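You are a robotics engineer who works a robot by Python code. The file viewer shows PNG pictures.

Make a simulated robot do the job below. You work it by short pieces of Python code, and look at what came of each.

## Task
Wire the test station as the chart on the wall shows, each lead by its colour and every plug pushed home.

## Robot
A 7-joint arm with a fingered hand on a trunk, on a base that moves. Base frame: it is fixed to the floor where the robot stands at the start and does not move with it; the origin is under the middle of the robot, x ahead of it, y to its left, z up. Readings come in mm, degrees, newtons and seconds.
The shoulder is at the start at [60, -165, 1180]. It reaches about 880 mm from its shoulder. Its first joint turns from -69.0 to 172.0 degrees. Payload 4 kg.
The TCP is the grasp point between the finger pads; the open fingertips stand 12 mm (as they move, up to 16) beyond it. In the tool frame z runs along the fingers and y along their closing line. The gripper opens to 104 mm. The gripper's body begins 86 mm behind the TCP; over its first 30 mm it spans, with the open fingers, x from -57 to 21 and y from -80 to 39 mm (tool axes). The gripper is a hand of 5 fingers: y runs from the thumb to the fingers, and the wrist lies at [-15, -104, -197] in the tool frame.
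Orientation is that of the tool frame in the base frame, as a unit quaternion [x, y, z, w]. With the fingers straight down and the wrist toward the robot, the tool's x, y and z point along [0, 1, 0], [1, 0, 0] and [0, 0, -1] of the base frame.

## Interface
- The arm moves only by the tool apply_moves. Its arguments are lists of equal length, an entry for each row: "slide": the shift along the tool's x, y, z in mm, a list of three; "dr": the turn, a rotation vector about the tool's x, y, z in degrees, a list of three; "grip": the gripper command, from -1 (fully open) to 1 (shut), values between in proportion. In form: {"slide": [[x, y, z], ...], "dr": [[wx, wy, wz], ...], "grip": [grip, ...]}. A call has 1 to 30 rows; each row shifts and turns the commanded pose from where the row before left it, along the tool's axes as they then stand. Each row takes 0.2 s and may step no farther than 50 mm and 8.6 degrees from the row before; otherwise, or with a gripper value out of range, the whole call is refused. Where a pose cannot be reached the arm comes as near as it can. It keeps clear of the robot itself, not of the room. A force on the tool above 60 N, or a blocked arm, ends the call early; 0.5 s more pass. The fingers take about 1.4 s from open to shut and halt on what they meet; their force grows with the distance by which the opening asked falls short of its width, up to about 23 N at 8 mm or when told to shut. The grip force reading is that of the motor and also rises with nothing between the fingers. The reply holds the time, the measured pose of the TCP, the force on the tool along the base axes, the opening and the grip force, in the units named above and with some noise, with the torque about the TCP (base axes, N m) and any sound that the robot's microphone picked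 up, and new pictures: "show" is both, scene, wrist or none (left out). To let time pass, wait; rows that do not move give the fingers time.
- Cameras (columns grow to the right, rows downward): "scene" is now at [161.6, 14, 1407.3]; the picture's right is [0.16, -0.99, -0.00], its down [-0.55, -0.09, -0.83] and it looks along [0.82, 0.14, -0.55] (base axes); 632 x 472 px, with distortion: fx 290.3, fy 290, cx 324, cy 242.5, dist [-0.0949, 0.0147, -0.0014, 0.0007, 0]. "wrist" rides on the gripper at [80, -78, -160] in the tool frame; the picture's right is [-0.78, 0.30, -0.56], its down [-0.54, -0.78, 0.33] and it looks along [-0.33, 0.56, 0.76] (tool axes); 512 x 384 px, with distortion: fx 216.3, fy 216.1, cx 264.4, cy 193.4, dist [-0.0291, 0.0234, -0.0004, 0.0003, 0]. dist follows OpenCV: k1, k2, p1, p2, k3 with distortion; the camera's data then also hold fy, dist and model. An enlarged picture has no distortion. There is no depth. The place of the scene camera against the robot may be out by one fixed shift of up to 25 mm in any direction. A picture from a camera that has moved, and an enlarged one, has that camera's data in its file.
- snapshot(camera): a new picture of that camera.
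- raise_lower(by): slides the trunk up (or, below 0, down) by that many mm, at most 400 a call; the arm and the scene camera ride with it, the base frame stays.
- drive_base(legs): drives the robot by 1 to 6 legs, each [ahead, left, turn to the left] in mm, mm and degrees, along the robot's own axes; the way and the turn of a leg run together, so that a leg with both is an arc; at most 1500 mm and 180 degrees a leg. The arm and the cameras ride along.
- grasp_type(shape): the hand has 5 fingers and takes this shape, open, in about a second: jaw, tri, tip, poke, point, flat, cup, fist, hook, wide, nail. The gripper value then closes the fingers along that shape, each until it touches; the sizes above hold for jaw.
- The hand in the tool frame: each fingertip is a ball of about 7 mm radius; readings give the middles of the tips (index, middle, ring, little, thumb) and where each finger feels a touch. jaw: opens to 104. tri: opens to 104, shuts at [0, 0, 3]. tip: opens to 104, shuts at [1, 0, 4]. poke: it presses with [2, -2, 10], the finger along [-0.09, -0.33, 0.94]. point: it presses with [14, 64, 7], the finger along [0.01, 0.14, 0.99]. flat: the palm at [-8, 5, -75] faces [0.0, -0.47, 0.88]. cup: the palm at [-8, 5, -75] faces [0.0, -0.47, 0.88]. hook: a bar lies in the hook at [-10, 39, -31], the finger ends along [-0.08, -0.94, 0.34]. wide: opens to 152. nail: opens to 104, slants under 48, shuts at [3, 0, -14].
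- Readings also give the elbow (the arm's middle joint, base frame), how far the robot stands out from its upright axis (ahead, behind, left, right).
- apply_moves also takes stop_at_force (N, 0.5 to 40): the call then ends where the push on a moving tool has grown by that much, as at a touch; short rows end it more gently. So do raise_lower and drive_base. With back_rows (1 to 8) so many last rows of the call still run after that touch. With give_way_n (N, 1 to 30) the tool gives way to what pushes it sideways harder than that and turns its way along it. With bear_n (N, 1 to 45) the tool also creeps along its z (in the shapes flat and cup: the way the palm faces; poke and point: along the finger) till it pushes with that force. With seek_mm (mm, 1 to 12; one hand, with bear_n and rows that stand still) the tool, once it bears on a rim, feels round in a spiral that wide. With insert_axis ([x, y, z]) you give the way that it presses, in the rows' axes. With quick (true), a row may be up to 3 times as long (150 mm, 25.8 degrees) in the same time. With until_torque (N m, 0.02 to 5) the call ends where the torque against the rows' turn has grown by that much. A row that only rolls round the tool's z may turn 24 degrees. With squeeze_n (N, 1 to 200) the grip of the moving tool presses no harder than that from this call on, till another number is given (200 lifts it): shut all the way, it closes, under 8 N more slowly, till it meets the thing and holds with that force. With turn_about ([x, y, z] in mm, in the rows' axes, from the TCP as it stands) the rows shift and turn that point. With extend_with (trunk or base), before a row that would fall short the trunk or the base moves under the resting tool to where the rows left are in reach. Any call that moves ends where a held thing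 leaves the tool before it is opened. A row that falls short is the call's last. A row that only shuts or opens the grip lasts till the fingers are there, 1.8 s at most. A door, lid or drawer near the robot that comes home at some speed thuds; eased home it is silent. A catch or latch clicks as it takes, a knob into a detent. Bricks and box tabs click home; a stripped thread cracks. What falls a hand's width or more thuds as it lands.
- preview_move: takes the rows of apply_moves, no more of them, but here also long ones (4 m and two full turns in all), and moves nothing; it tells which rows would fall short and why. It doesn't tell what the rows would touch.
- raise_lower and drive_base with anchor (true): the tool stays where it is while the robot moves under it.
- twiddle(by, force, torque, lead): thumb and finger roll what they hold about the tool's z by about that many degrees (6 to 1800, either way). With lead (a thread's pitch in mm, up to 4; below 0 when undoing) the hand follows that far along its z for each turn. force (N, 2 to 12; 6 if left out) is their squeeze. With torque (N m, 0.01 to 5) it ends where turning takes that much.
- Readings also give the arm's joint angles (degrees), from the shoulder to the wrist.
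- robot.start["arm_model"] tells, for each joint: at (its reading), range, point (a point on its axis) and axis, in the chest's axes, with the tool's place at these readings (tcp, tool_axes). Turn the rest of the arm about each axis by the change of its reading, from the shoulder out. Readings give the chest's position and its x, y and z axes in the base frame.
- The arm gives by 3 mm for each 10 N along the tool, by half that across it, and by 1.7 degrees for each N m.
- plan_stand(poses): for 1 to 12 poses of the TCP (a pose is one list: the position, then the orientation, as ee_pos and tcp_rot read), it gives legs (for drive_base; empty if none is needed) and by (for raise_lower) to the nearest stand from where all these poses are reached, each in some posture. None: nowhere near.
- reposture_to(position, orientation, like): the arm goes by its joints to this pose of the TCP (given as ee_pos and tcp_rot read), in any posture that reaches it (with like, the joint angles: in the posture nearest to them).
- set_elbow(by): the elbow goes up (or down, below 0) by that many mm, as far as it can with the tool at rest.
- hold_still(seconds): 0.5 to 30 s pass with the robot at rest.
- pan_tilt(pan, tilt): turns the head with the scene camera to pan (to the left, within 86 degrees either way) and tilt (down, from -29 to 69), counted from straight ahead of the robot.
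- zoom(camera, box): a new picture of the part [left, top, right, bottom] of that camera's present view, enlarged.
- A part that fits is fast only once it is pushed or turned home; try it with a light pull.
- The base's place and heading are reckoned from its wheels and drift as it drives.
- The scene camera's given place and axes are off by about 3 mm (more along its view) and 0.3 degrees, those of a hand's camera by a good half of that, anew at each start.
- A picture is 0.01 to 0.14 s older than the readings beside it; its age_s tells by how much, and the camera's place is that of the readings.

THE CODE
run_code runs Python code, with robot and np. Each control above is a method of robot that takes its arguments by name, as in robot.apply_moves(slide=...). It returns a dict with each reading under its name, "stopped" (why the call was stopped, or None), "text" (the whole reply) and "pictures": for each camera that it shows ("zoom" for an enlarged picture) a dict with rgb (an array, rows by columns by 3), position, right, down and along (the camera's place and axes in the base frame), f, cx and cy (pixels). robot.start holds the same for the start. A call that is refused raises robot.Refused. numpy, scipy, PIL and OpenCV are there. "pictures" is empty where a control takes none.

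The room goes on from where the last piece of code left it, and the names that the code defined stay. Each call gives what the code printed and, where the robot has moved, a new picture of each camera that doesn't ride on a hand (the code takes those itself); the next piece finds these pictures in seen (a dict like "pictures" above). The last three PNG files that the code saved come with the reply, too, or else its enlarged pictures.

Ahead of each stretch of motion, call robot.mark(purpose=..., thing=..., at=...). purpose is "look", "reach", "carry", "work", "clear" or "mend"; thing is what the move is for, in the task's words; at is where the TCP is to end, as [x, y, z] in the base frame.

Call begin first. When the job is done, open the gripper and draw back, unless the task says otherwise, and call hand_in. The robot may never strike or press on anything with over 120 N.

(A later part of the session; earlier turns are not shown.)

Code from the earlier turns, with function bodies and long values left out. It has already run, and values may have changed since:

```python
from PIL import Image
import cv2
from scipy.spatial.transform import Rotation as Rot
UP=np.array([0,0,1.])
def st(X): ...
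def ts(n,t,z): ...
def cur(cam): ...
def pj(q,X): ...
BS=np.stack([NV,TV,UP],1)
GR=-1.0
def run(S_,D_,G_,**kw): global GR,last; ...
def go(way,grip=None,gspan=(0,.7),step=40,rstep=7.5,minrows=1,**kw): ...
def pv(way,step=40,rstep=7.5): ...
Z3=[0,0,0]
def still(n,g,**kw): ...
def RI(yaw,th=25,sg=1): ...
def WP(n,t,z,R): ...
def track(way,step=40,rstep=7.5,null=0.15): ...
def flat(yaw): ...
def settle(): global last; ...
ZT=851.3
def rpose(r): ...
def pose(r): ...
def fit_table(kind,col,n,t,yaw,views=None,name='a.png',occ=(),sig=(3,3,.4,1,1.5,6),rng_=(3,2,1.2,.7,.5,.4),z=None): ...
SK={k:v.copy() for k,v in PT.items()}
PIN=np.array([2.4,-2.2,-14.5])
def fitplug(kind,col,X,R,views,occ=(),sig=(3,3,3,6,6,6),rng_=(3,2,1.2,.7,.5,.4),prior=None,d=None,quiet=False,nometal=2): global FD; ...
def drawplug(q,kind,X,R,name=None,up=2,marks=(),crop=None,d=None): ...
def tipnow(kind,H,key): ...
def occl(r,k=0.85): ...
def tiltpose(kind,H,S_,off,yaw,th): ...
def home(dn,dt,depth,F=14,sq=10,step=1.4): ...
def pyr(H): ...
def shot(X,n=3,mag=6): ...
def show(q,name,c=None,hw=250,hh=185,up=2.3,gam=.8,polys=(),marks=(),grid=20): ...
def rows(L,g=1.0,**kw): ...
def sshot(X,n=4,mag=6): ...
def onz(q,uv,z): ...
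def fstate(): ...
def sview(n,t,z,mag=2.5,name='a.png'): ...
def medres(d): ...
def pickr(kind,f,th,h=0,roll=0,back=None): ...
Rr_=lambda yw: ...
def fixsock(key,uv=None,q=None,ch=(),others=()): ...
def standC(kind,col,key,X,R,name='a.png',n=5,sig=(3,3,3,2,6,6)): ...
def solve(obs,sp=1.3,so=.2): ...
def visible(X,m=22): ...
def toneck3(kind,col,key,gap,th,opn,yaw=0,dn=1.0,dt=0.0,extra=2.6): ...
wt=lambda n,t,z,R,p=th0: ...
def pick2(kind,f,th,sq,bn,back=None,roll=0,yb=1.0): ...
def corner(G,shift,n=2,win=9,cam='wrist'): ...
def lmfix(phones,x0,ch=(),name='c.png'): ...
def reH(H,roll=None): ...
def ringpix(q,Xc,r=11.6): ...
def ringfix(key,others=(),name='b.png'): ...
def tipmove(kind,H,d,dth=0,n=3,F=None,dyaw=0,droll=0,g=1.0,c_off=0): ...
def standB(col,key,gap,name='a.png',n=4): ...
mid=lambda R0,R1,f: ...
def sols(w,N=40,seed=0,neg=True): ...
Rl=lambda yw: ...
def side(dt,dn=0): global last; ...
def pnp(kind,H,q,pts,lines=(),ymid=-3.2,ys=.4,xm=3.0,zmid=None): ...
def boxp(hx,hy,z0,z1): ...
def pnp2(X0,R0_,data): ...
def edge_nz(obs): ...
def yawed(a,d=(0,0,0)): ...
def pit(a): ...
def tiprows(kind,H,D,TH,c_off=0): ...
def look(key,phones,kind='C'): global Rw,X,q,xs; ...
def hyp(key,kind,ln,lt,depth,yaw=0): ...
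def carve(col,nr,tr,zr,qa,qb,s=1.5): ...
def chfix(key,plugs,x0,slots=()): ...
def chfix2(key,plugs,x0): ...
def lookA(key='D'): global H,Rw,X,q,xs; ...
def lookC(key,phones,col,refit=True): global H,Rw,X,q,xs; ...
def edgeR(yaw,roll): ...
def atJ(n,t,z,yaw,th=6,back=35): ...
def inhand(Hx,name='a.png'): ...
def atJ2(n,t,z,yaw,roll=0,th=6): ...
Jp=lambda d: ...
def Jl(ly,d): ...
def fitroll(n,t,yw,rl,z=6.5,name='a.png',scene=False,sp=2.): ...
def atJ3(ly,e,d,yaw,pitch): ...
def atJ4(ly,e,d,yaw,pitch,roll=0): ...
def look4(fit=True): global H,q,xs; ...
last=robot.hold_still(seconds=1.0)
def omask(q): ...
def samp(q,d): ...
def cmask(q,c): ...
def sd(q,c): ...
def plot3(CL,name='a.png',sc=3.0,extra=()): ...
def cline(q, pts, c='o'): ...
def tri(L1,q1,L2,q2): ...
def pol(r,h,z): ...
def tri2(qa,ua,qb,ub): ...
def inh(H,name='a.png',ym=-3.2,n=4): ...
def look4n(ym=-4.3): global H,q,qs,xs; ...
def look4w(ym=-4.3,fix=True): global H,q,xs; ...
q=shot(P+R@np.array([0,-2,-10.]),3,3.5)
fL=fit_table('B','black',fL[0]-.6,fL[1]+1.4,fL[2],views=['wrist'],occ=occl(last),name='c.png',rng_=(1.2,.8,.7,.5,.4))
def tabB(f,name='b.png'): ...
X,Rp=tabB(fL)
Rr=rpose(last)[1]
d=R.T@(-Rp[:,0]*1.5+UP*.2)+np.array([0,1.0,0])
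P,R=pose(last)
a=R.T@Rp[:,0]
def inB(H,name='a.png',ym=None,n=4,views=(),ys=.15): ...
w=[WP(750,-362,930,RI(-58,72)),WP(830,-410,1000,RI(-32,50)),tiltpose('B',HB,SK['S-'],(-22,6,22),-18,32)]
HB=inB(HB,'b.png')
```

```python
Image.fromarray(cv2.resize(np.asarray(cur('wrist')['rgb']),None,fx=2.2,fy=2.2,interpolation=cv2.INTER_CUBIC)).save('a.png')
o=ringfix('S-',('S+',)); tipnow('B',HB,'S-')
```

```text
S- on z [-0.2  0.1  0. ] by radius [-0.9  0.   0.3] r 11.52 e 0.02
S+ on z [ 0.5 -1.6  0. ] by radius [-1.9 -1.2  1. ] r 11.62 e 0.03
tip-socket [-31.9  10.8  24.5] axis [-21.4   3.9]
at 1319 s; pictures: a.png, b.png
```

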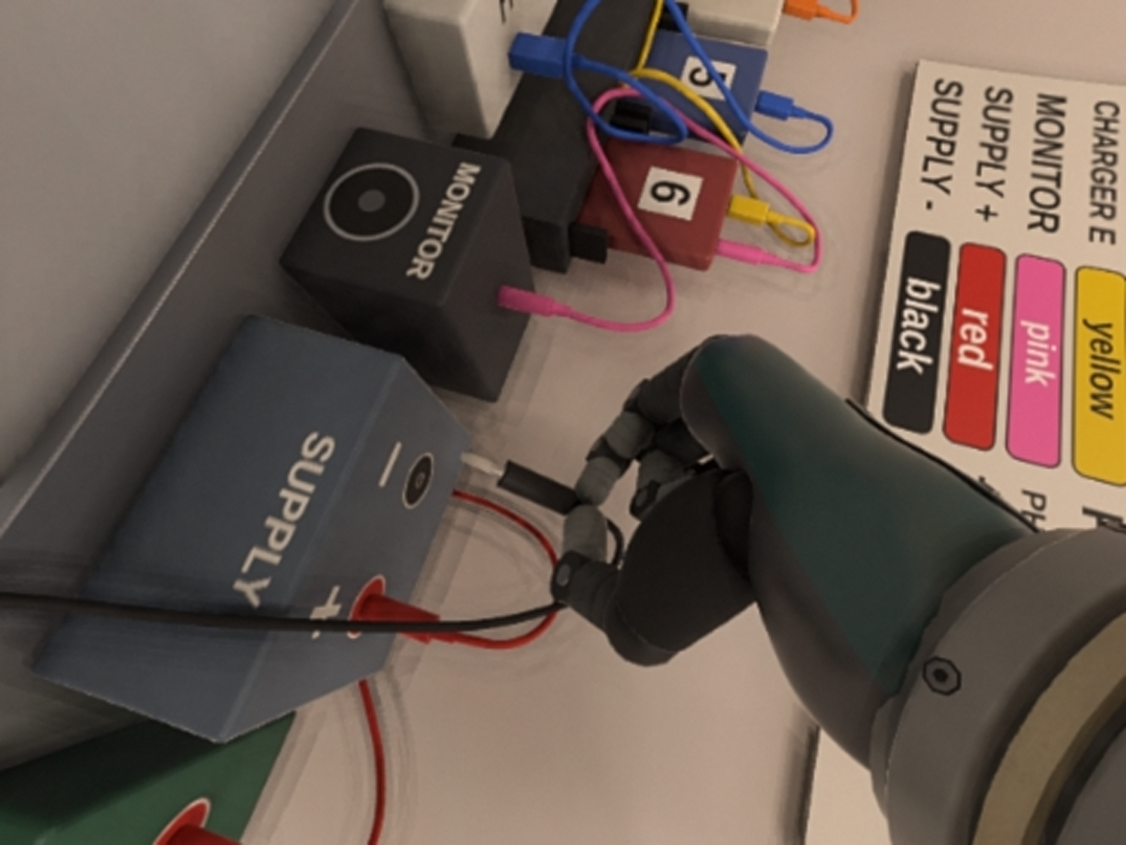

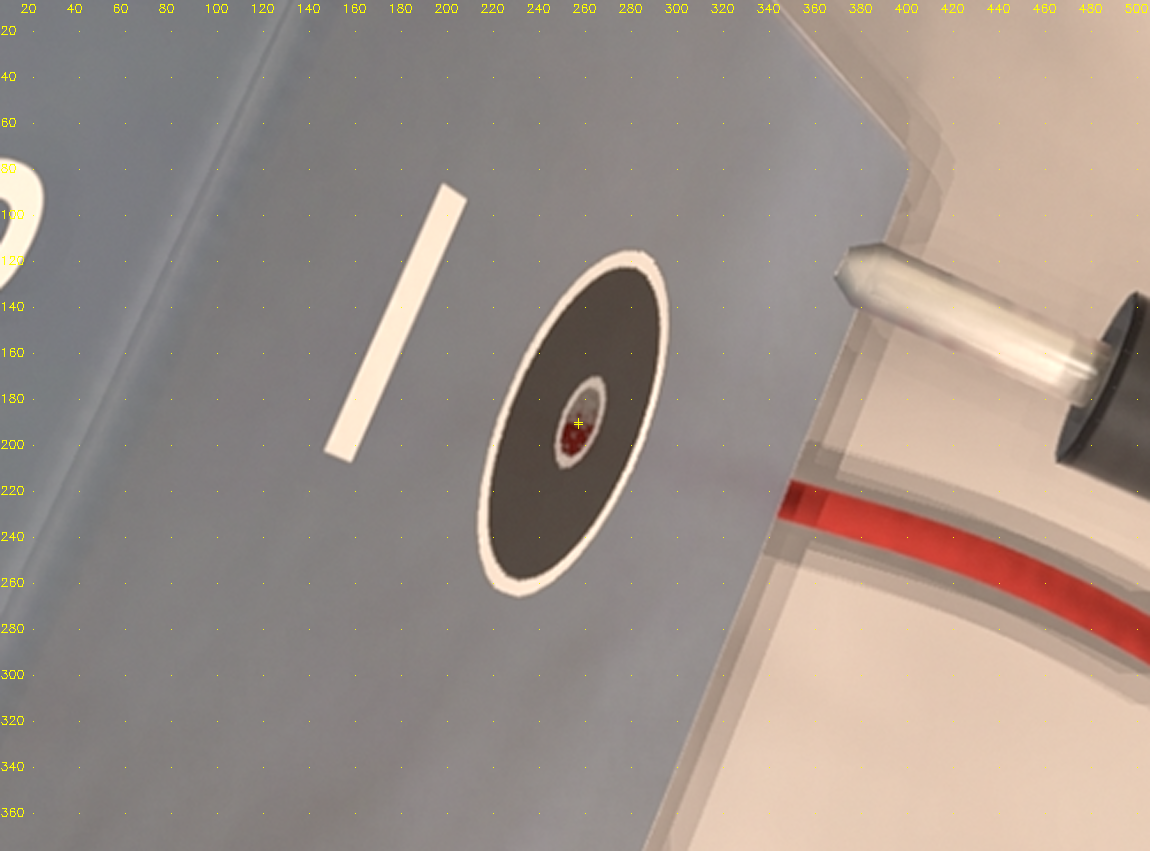

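```python
w=[tiltpose('B',HB,SK['S-'],(-8,2,11),-18,28),tiltpose('B',HB,SK['S-'],(-0.3,0,3.5),-18,25)]
pv(w); go(w,step=12,rstep=4); settle(); fstate()
def lookB(key,other=(),refit=True):
    global HB,q
    o=ringfix(key,other,name='c.png'); 
    c=np.array(o[0][0]['position']); Xw,Xr=o[0][2],o[0][3]; SK[key]=Xw*.5+Xr*.5
    if refit: HB=inB(HB,'b.png')
    d=tipnow('B',HB,key); P0,R0=pose(last); tip=P0+R0@(HB[0]+HB[1][:,0]*15.7)
    q=shot(SK[key]+UP*3,n=6); tp=tip.copy(); tp[2]=SK[key][2]
    show(q,'a.png',c=pj(q,SK[key]+UP*2),hw=100,hh=75,up=5.5,grid=20,marks=[SK[key],tip,tp]); return d
lookB('S-')
```

```text
2 rows: every row is in reach
fingertips at the last pose, as now bent (base frame): [[1044.0, -161.0, 971.0], [1009.0, -168.0, 1001.0], [1010.0, -169.0, 1019.0], [1011.0, -171.0, 1032.0], [1043.0, -176.0, 974.0]]
t 1320.4 tcp [ 968.  -454.7  969.1] F [-0.4 -0.9  0.8] w 0.0 ff 4.9 q [75, 44, -100, 111, -3, -58, 21] stopped None
   | touch: [[3.3, -0.1, -12.1], -, -, -, [2.6, -5.0, -11.8]]
   | joints allow a turn about the tool's z of: [210.0, -220.0]
   rows 3 err [-0.   1.1 -0.9] [-0.1  0.2 -0.2]
['mean force: [-0.04, 0.03, -0.15]'] touch [[3.8, -0.4, -12.2], [4.0, -4.8, -11.7]] tips [3.3, 5.1, -12.9] [1.6, -10.0, -14.9] w 0.0 ff 5.3
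S- on z [-3.2  0.4  0. ] by radius [-0.   0.8 -0.8] r 11.27 e 0.04
fit d [ 0.1 -0.7  0.6 -0.  -1.6 -0.9] n 160 med 0.24 px
ym -4.5 front [36.5 -6.7 -5.1] shoulder [  9.3  -4.9 -10.5] at pinch [  3.   -4.5 -11.7] tip [51.9 -7.8 -2.1] pyr [11.1 -3.8 -0.2]
tip-socket [ 1.7 -0.5  2.9] axis [-14.5   0.7]
at 1321 s; pictures: scene, c.png, b.png, a.png
```

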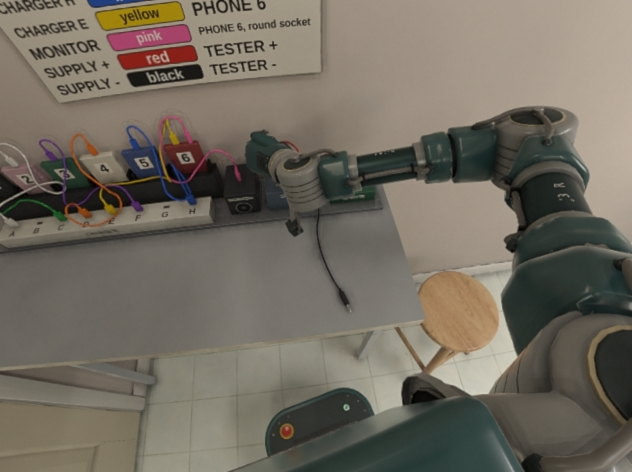

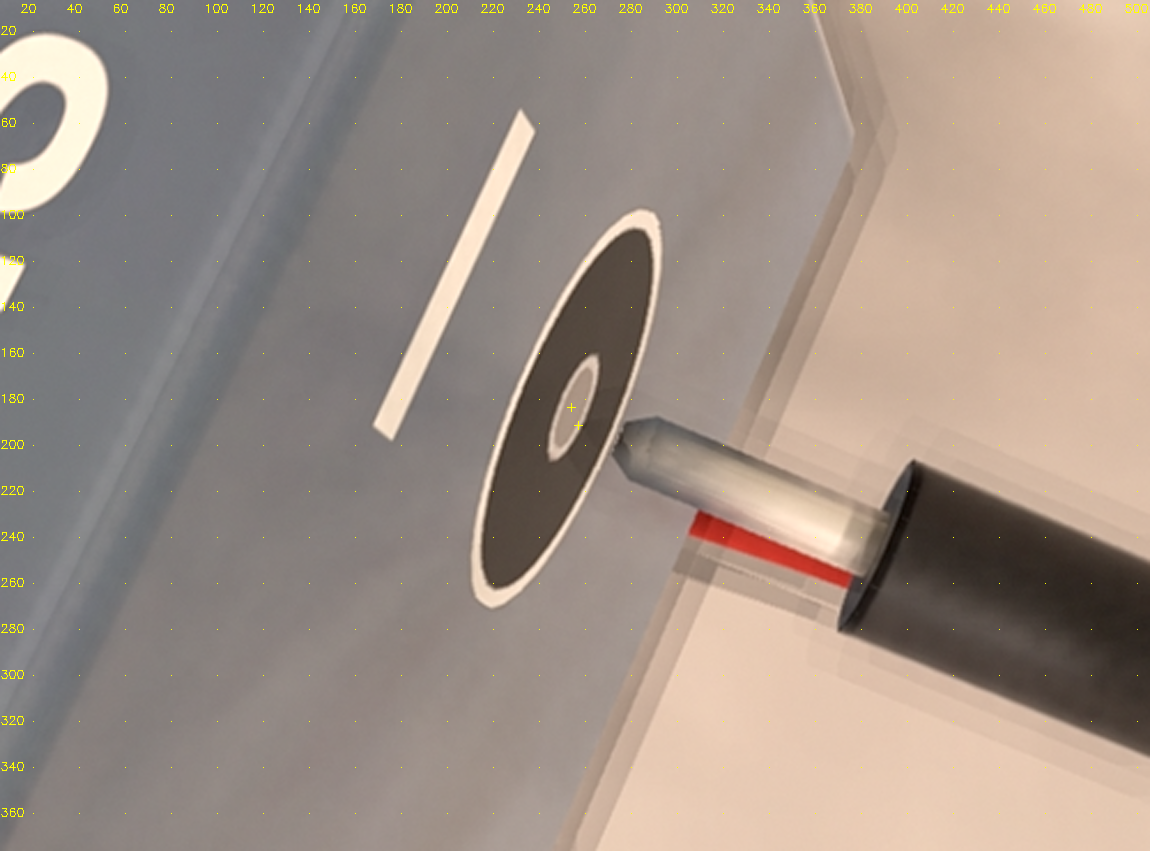

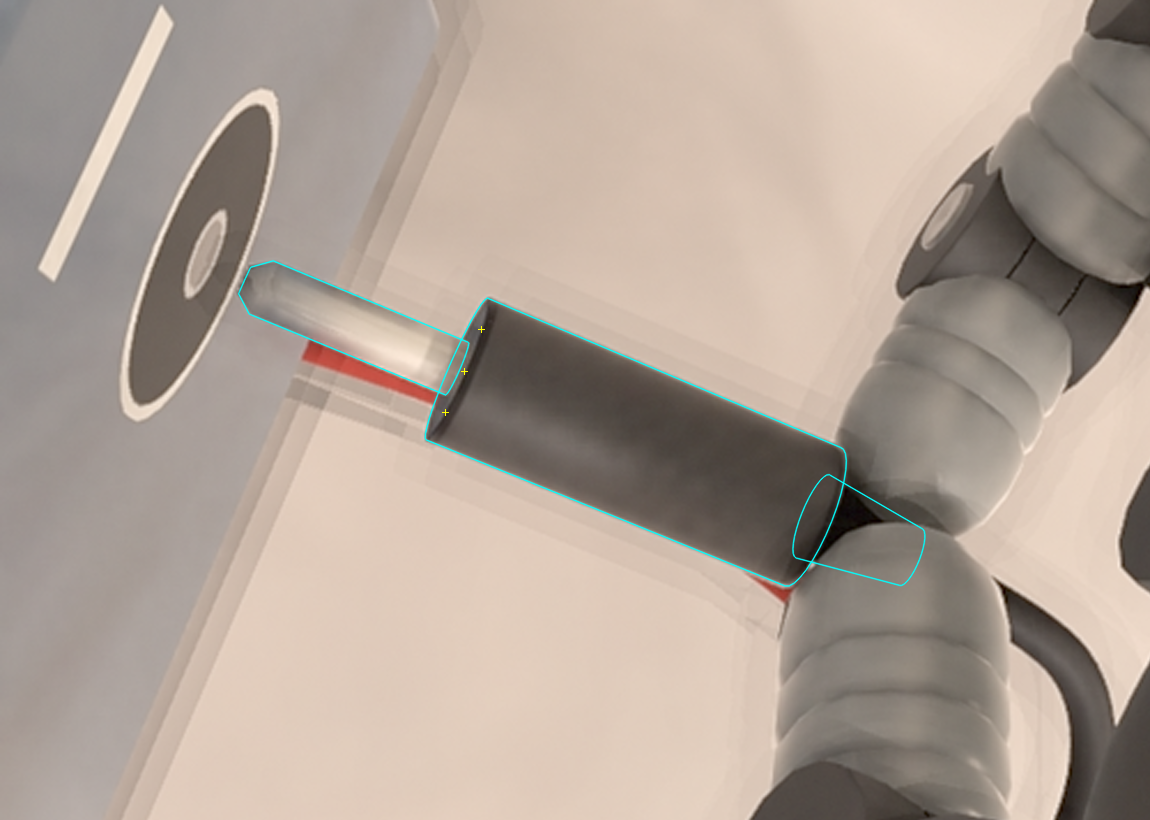

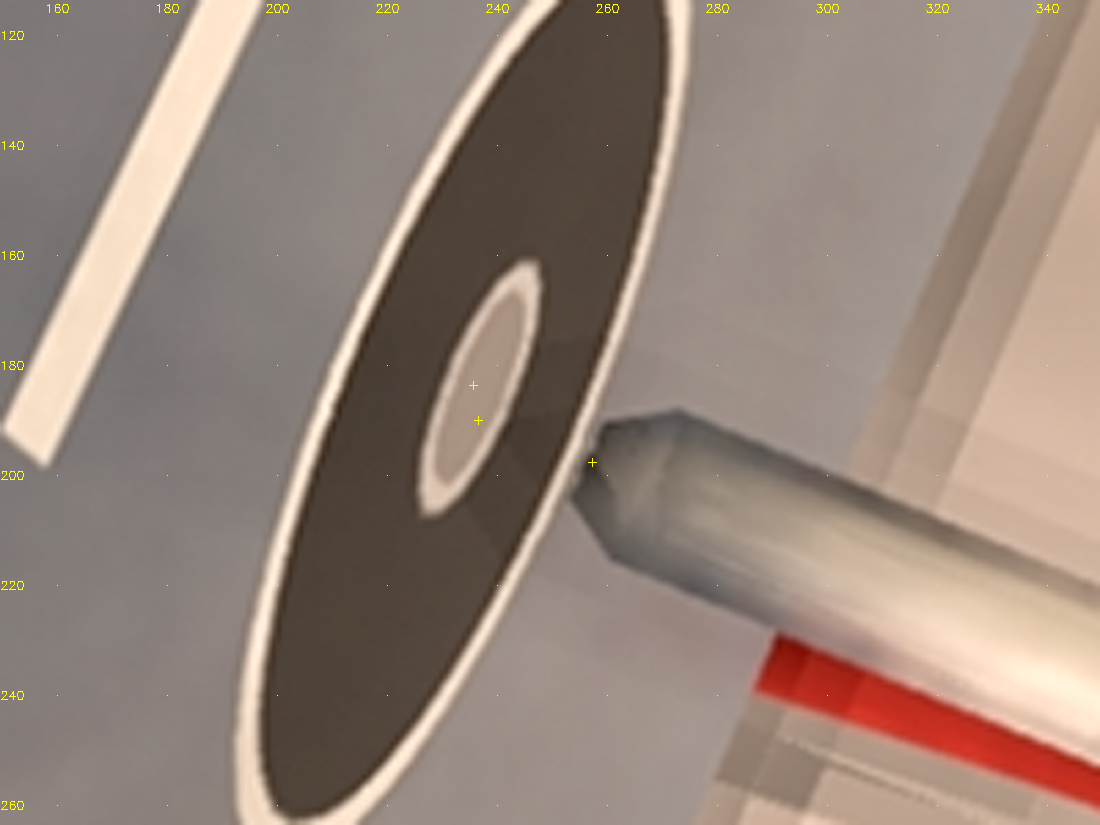

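```python
SK['S-']=SK['S-']+BS@np.array([1.2,0.15,-0.3])
robot.mark(purpose='work',thing='black plug into SUPPLY minus',at=tiltpose('B',HB,SK['S-'],(0,0,-15.7),-18,12)[0].tolist())
tipmove('B',HB,[(0,.5,-1.2),(-.1,.7,-2.5),(-.3,.7,-3.7),(-.6,.75,-4.9),(-.9,.8,-6.1),(-1.2,.8,-7.3)],F=2.8); settle(); fstate()
HB=inB(HB,'b.png'); tipnow('B',HB,'S-')
q=shot(SK['S-']+UP*3,n=6); show(q,'a.png',c=pj(q,SK['S-']+UP*2),hw=100,hh=75,up=5.5,grid=20)
```

```text
t 1322.4 tcp [ 967.8 -454.4  962.7] F [-0.4 -0.1  1.4] w 0.0 ff 4.9 q [74, 44, -100, 110, -4, -58, 21] stopped None
   | touch: [[3.9, 0.5, -11.6], -, -, -, [2.8, -4.8, -12.1]]
   | joints allow a turn about the tool's z of: [210.0, -220.0]
['mean force: [0.08, 0.18, 2.49]'] touch [[4.4, 0.3, -11.3], [2.0, -6.0, -12.1]] tips [3.3, 5.1, -12.9] [1.6, -10.0, -14.9] w 0.0 ff 4.9
fit d [-0.6 -0.7 -0.5 -0.   0.2 -0.9] n 152 med 0.24 px
ym -4.8 front [35.9 -7.4 -5.7] shoulder [  8.7  -5.2 -11. ] at pinch [  3.   -4.7 -12.1] tip [51.3 -8.7 -2.8] pyr [10.9 -4.7 -0.2]
tip-socket [-0.5 -1.1 -2.6] axis [-14.9   0. ]
at 1323 s; pictures: scene, b.png, a.png
```

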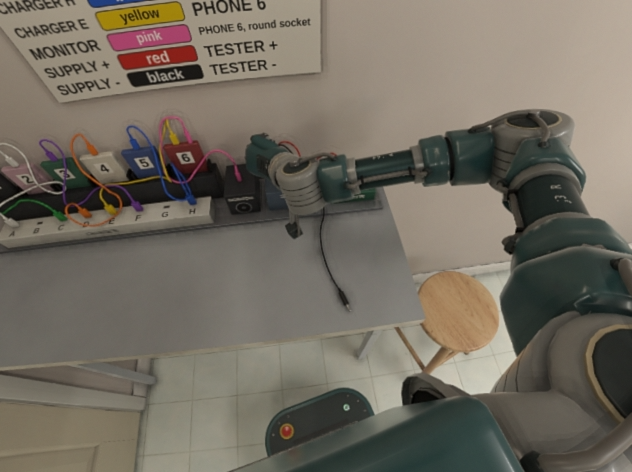

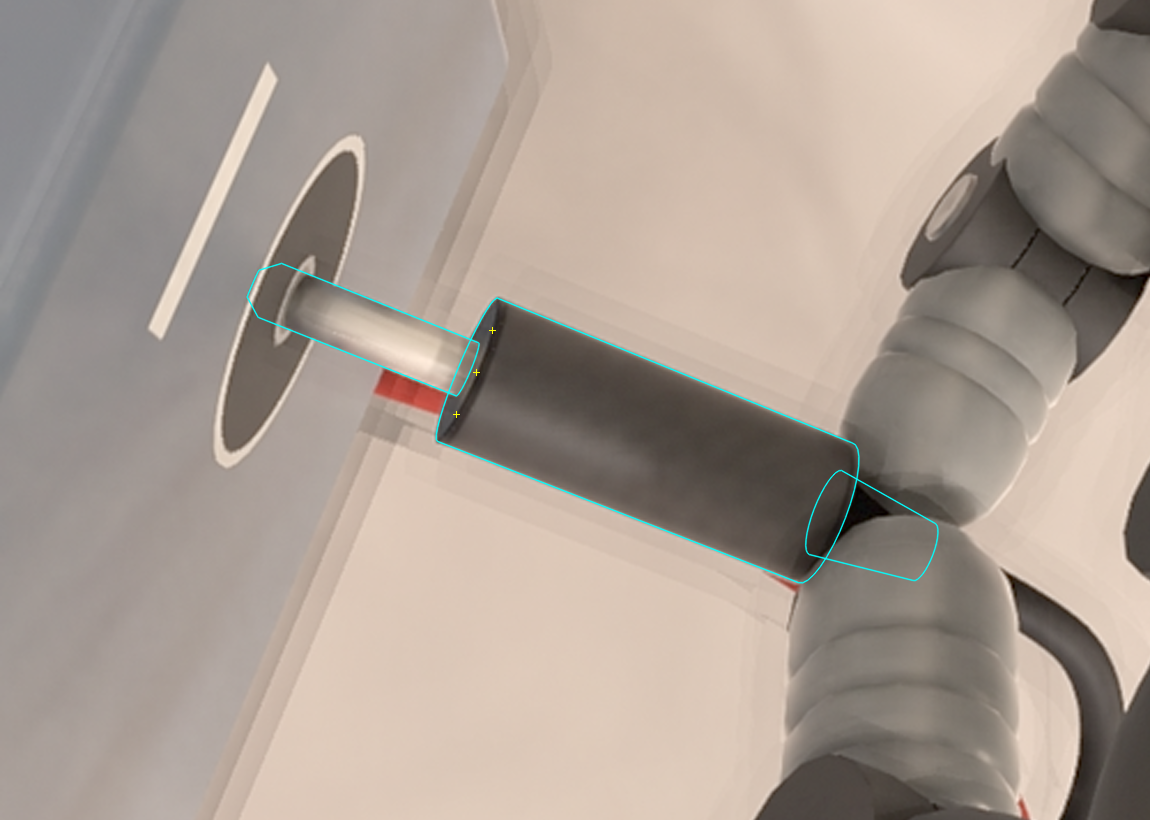

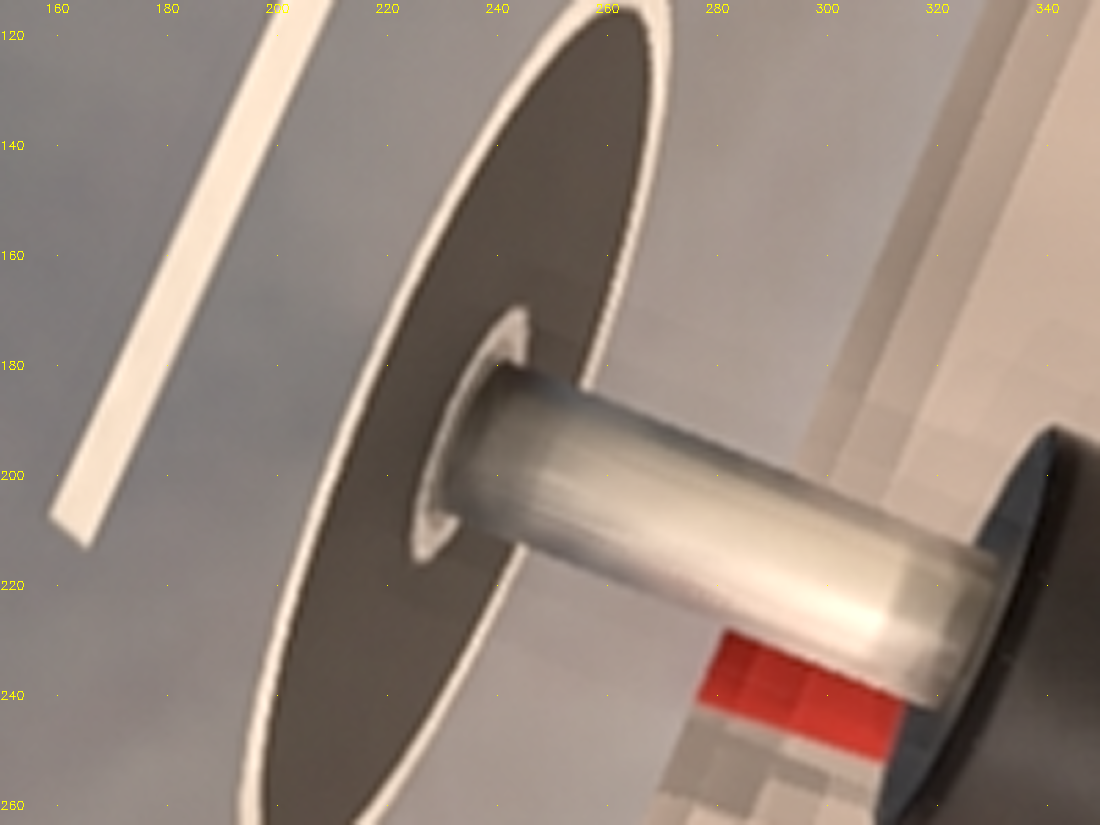

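```python
def upB(H,depth,sink,dth,n=5,F=3.5):
    P0,R0=pose(last); a=BS.T@R0@H[1][:,0]; L=(H[0][0]+H[1][0,0]*15.7-3)/H[1][0,0]; Lr=L-depth/2
    d=[]
    for i in range(1,n+1):
        f=i/n; b=np.array([a[0]*(1-f),a[1]*(1-f),0]); b[2]=-np.sqrt(1-b@b); d.append(-(b-a)*Lr-np.array([0,0,sink*f]))
    print(np.round(d[-1],1),L)
    return tipmove('B',H,d,dth=dth,F=F,c_off=L)
upB(HB,2.8,2.0,-7); settle(); fstate()
HB=inB(HB,'b.png'); tipnow('B',HB,'S-')
```

```text
[-12.5   0.   -0.4] 49.352847396914406
t 1324.3 tcp [ 954.3 -453.7  962.7] F [-0.1  1.1  3. ] w 0.0 ff 4.8 q [71, 44, -101, 112, -14, -63, 22] stopped None
   | touch: [[6.3, 1.0, -8.9], -, -, -, [2.3, -4.4, -12.0]]
   | joints allow a turn about the tool's z of: [200.0, -210.0]
['mean force: [-0.01, -0.01, 3.93]'] touch [[5.6, 1.5, -8.8], [2.0, -4.2, -12.0]] tips [3.3, 5.1, -12.9] [1.6, -10.0, -14.9] w 0.0 ff 4.9
fit d [-0.5  2.9  3.9 -0.  -1.   2.6] n 127 med 0.24 px
ym -3.2 front [35.  -4.5 -2. ] shoulder [ 7.8 -3.5 -7.7] at pinch [ 3.  -3.3 -8.7] tip [50.4 -5.   1.3] pyr [11.8 -2.1 -0.2]
tip-socket [-3.3 -0.2 -5.4] axis [-6.7 -0.1]
at 1325 s; pictures: scene, b.png
```

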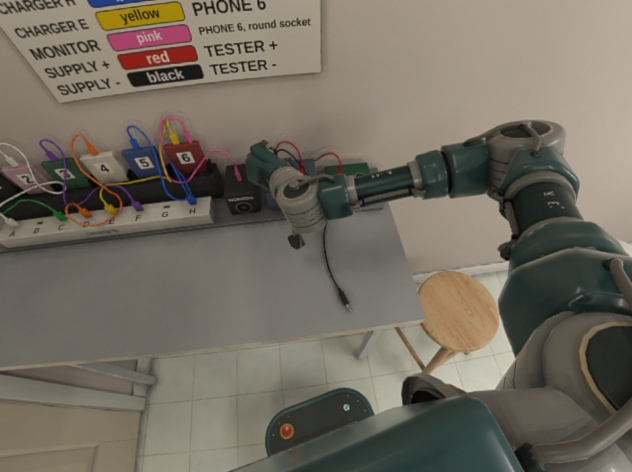

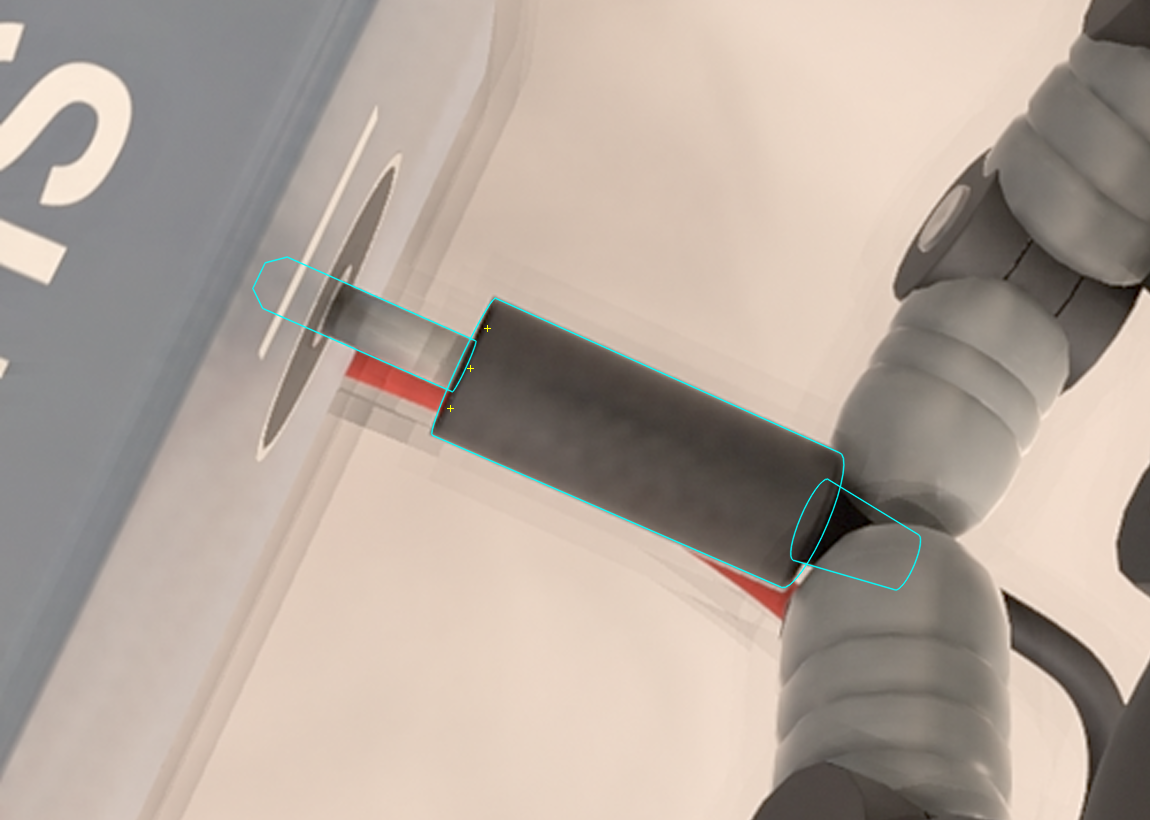

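```python
P0,R0=pose(last); print('neck-socket',st(P0+R0@np.array([3,-4.6,-11.8])-SK['S-']))
X,Rq=standB('black','S-',10.3); print(R0.T@(X-Rq[:,0]*33.5-P0))
```

```text
neck-socket [-1.  -0.5 43.7]
fit d [ 0.2 -0.1 -0.2 -0.  -1.   0.8] n 93 med 0.27 px
S- front-socket [-0.2 -0.1 10.1] axis n,t [1.  0.8] | neck-socket [-0.8 -0.6 44.2] neck-NK in tool [ 0.1 -1.9  1.2]
[  3.   -4.6 -11.6]
at 1325 s; pictures: a.png
```

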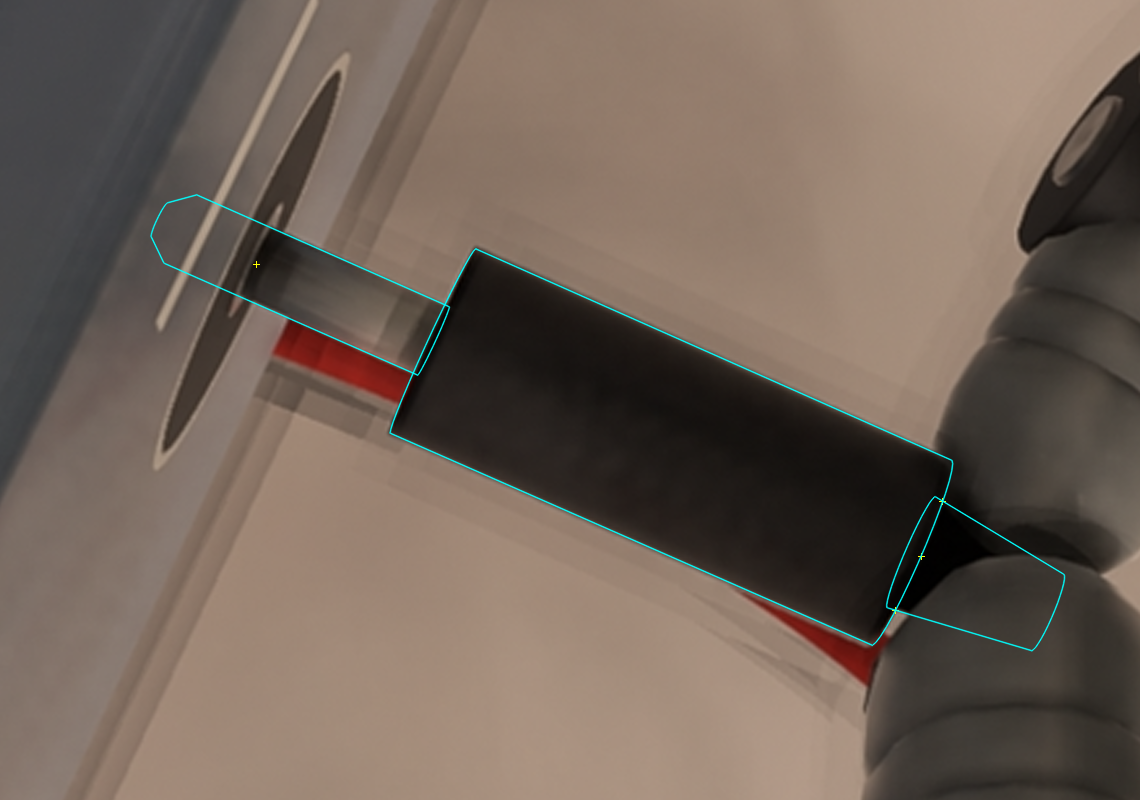

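```python
home(0.6,0.4,13.5,F=12,sq=7); print([l for l in last['text'].split('\n') if 'heard' in l]); settle(); fstate()
q=shot(SK['S-']+UP*12,n=5,mag=5); show(q,'a.png',hw=200,hh=150,up=2.8,grid=0,gam=.6)
```

```text
t 1327.3 tcp [ 955.7 -453.5  952.6] F [-0.8 -0.1  8.4] w 0.0 ff 6.8 q [70, 43, -101, 111, -16, -62, 23] stopped None
   | touch: [[6.3, -0.4, -8.6], -, -, -, [4.7, -5.2, -10.1]]
   | joints allow a turn about the tool's z of: [200.0, -210.0]
   | heard: snap
['heard: snap']
['mean force: [-0.1, -0.21, 9.5]'] touch [[6.2, 0.1, -9.5], [3.9, -5.4, -10.3]] tips [3.6, 5.9, -13.8] [1.6, -10.0, -14.9] w 0.0 ff 6.7
at 1328 s; pictures: scene, a.png
```

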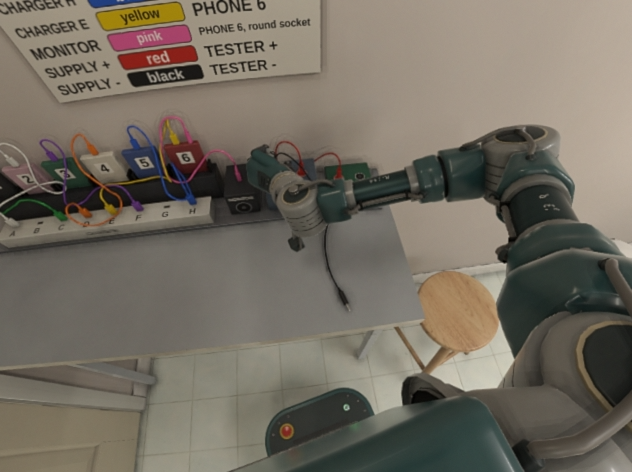

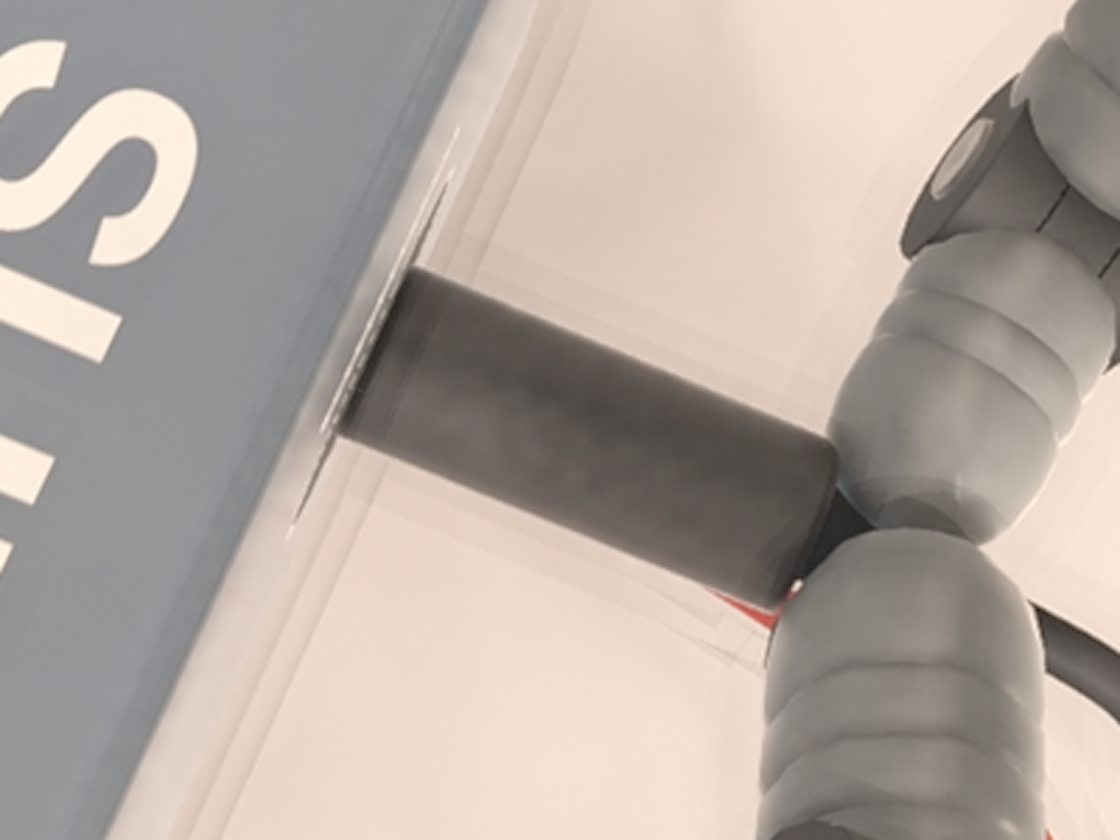

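```python
rows([(0,0,1.0)]*3,1.0,stop_at_force=11); settle(); fstate()
q=shot(SK['S-']+UP*12,n=5,mag=5); show(q,'a.png',hw=200,hh=150,up=2.8,grid=0,gam=.6)
Image.fromarray(cv2.resize(np.asarray(cur('wrist')['rgb']),None,fx=2.2,fy=2.2,interpolation=cv2.INTER_CUBIC)).save('b.png')
sview(880,-500,920,2.6,'c.png')
```

```text
t 1328.6 tcp [ 955.8 -452.1  952.7] F [0.6 0.6 4.2] w 0.0 ff 7.0 q [70, 43, -101, 111, -16, -62, 23] stopped None
   | touch: [[4.9, 0.2, -10.5], -, -, -, [4.0, -5.3, -11.0]]
   | joints allow a turn about the tool's z of: [200.0, -210.0]
['mean force: [-0.11, 0.2, 3.13]'] touch [[5.2, 0.3, -9.9], [4.1, -4.6, -10.9]] tips [3.6, 5.9, -13.8] [1.6, -10.0, -14.9] w 0.0 ff 6.7
at 1329 s; pictures: scene, a.png, b.png, c.png
```

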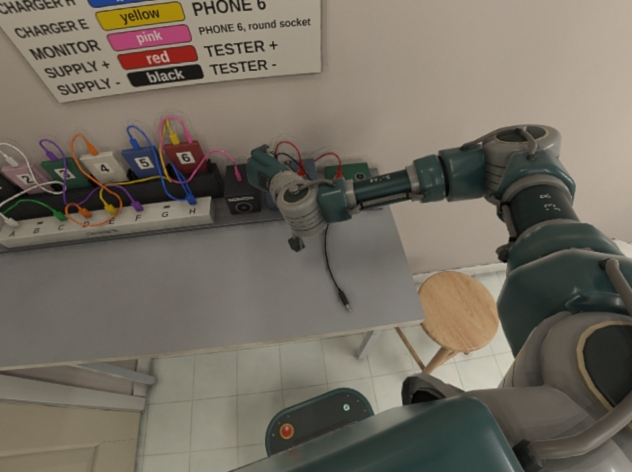

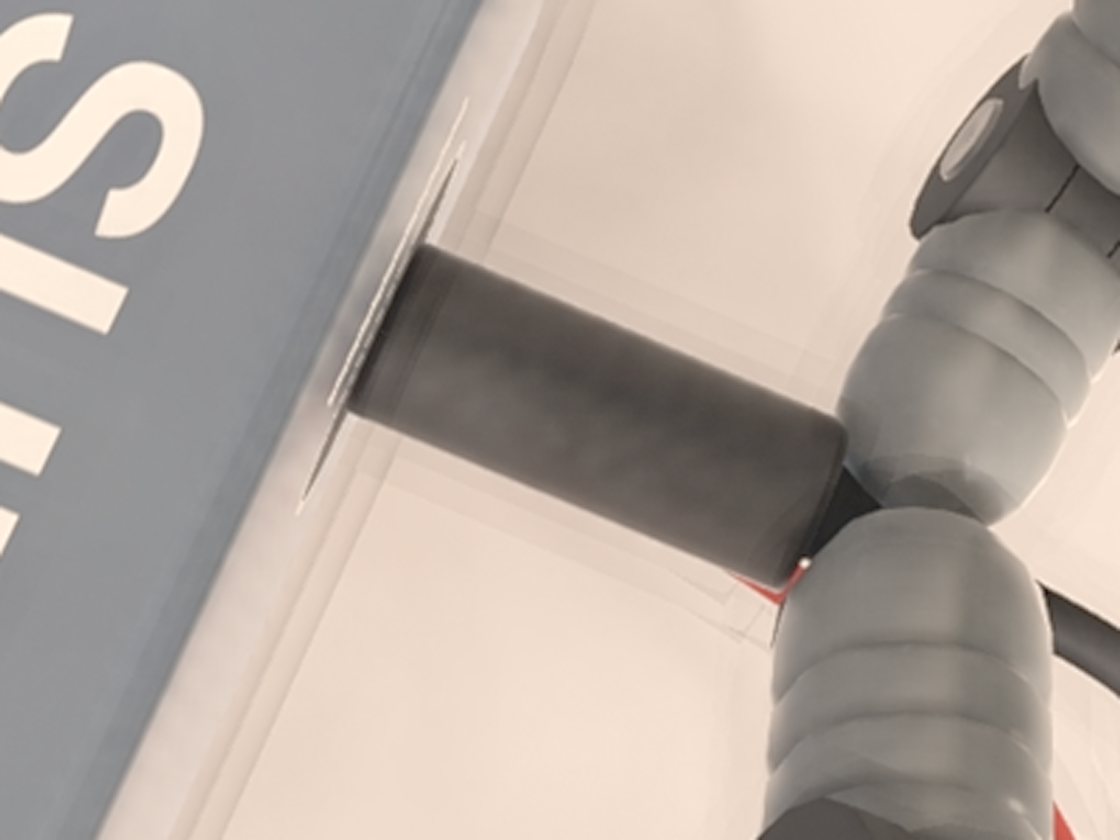

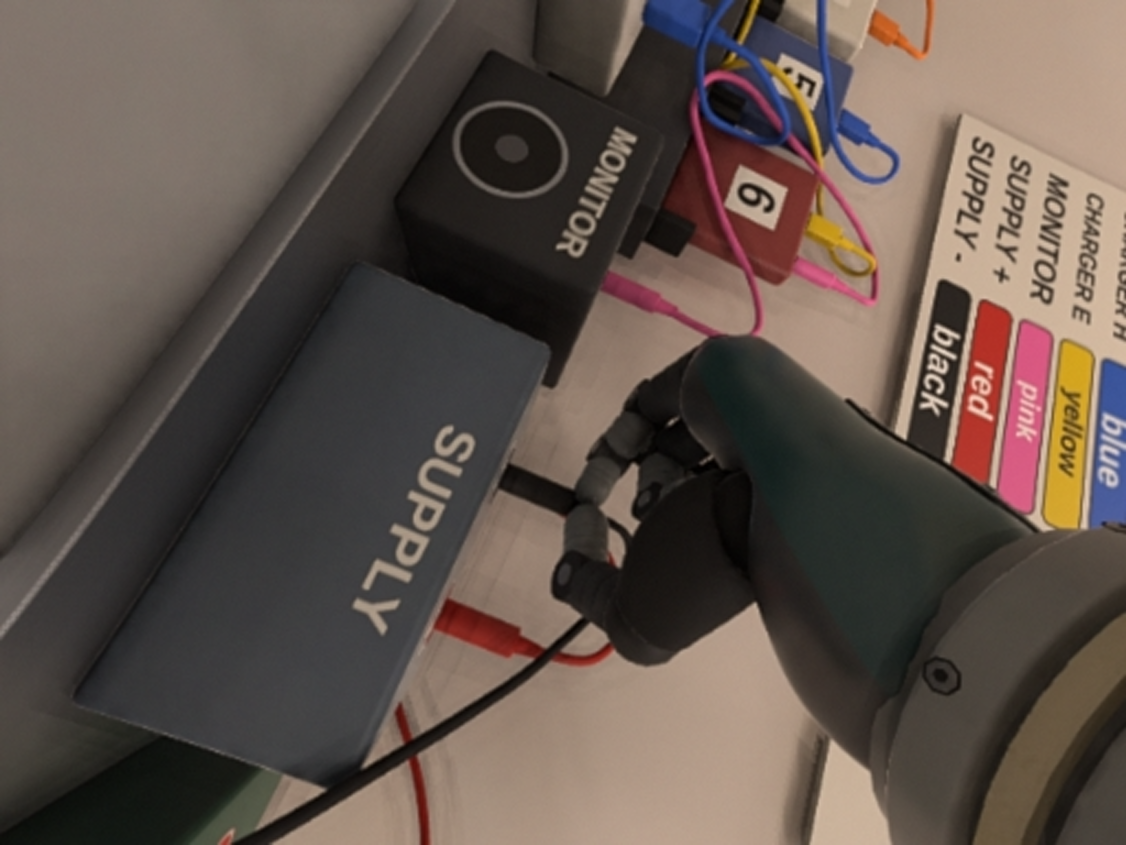

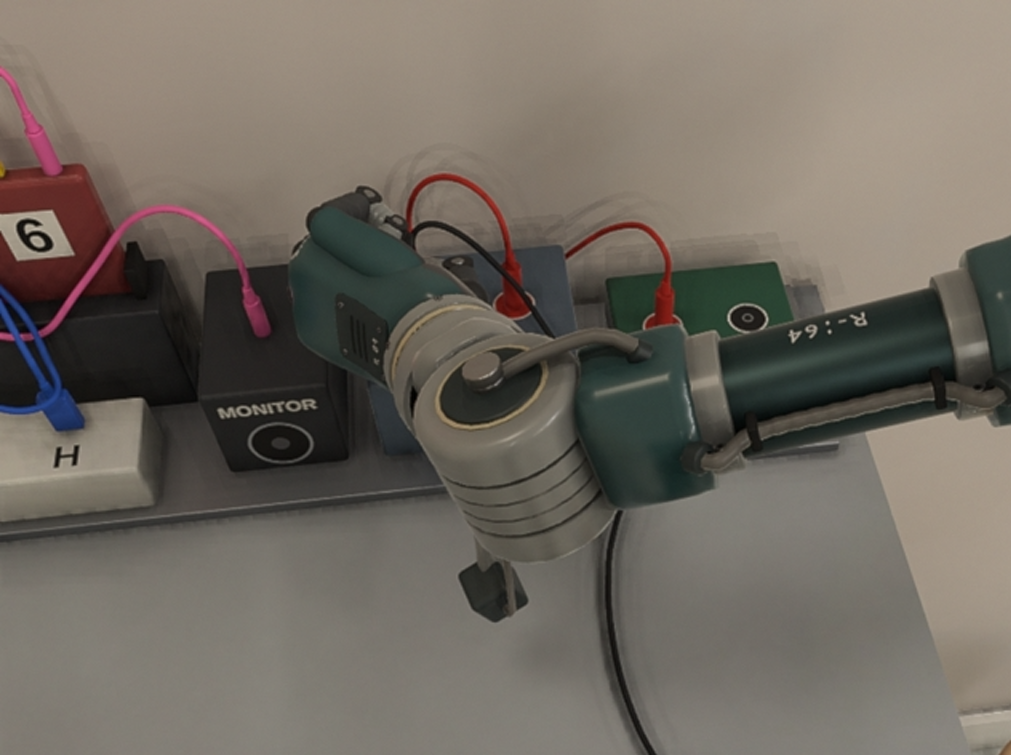

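```python
rows([(0,0,0.8)]*3,1.0,stop_at_force=5); settle(); fstate()
q=shot(SK['S-']+UP*12,n=5,mag=5); show(q,'a.png',hw=200,hh=150,up=2.8,grid=0,gam=.6)
X,Rq=standB('black','S-',0.3,name='b.png')
```

```text
t 1331.0 tcp [ 954.6 -454.1  955.3] F [ 0.2  0.6 -2.5] w 0.0 ff 6.6 q [70, 43, -100, 112, -16, -63, 22] stopped None
   | touch: [[4.4, -0.5, -9.7], -, -, -, [3.6, -4.5, -10.2]]
   | joints allow a turn about the tool's z of: [200.0, -210.0]
['mean force: [-1.68, 0.65, -3.1]'] touch [[6.2, -0.1, -8.8], [5.4, -5.3, -9.9]] tips [4.3, 4.2, -12.9] [3.5, -10.2, -14.9] w 0.0 ff 7.0
fit d [-0.6 -0.9 -0.  -0.  -2.6  1.5] n 95 med 0.30 px
S- front-socket [-0.  -0.9  0.9] axis n,t [2.6 1.5] | neck-socket [-1.6 -1.7 34.9] neck-NK in tool [ 2.1 -3.   0.9]
at 1332 s; pictures: scene, a.png, b.png
```

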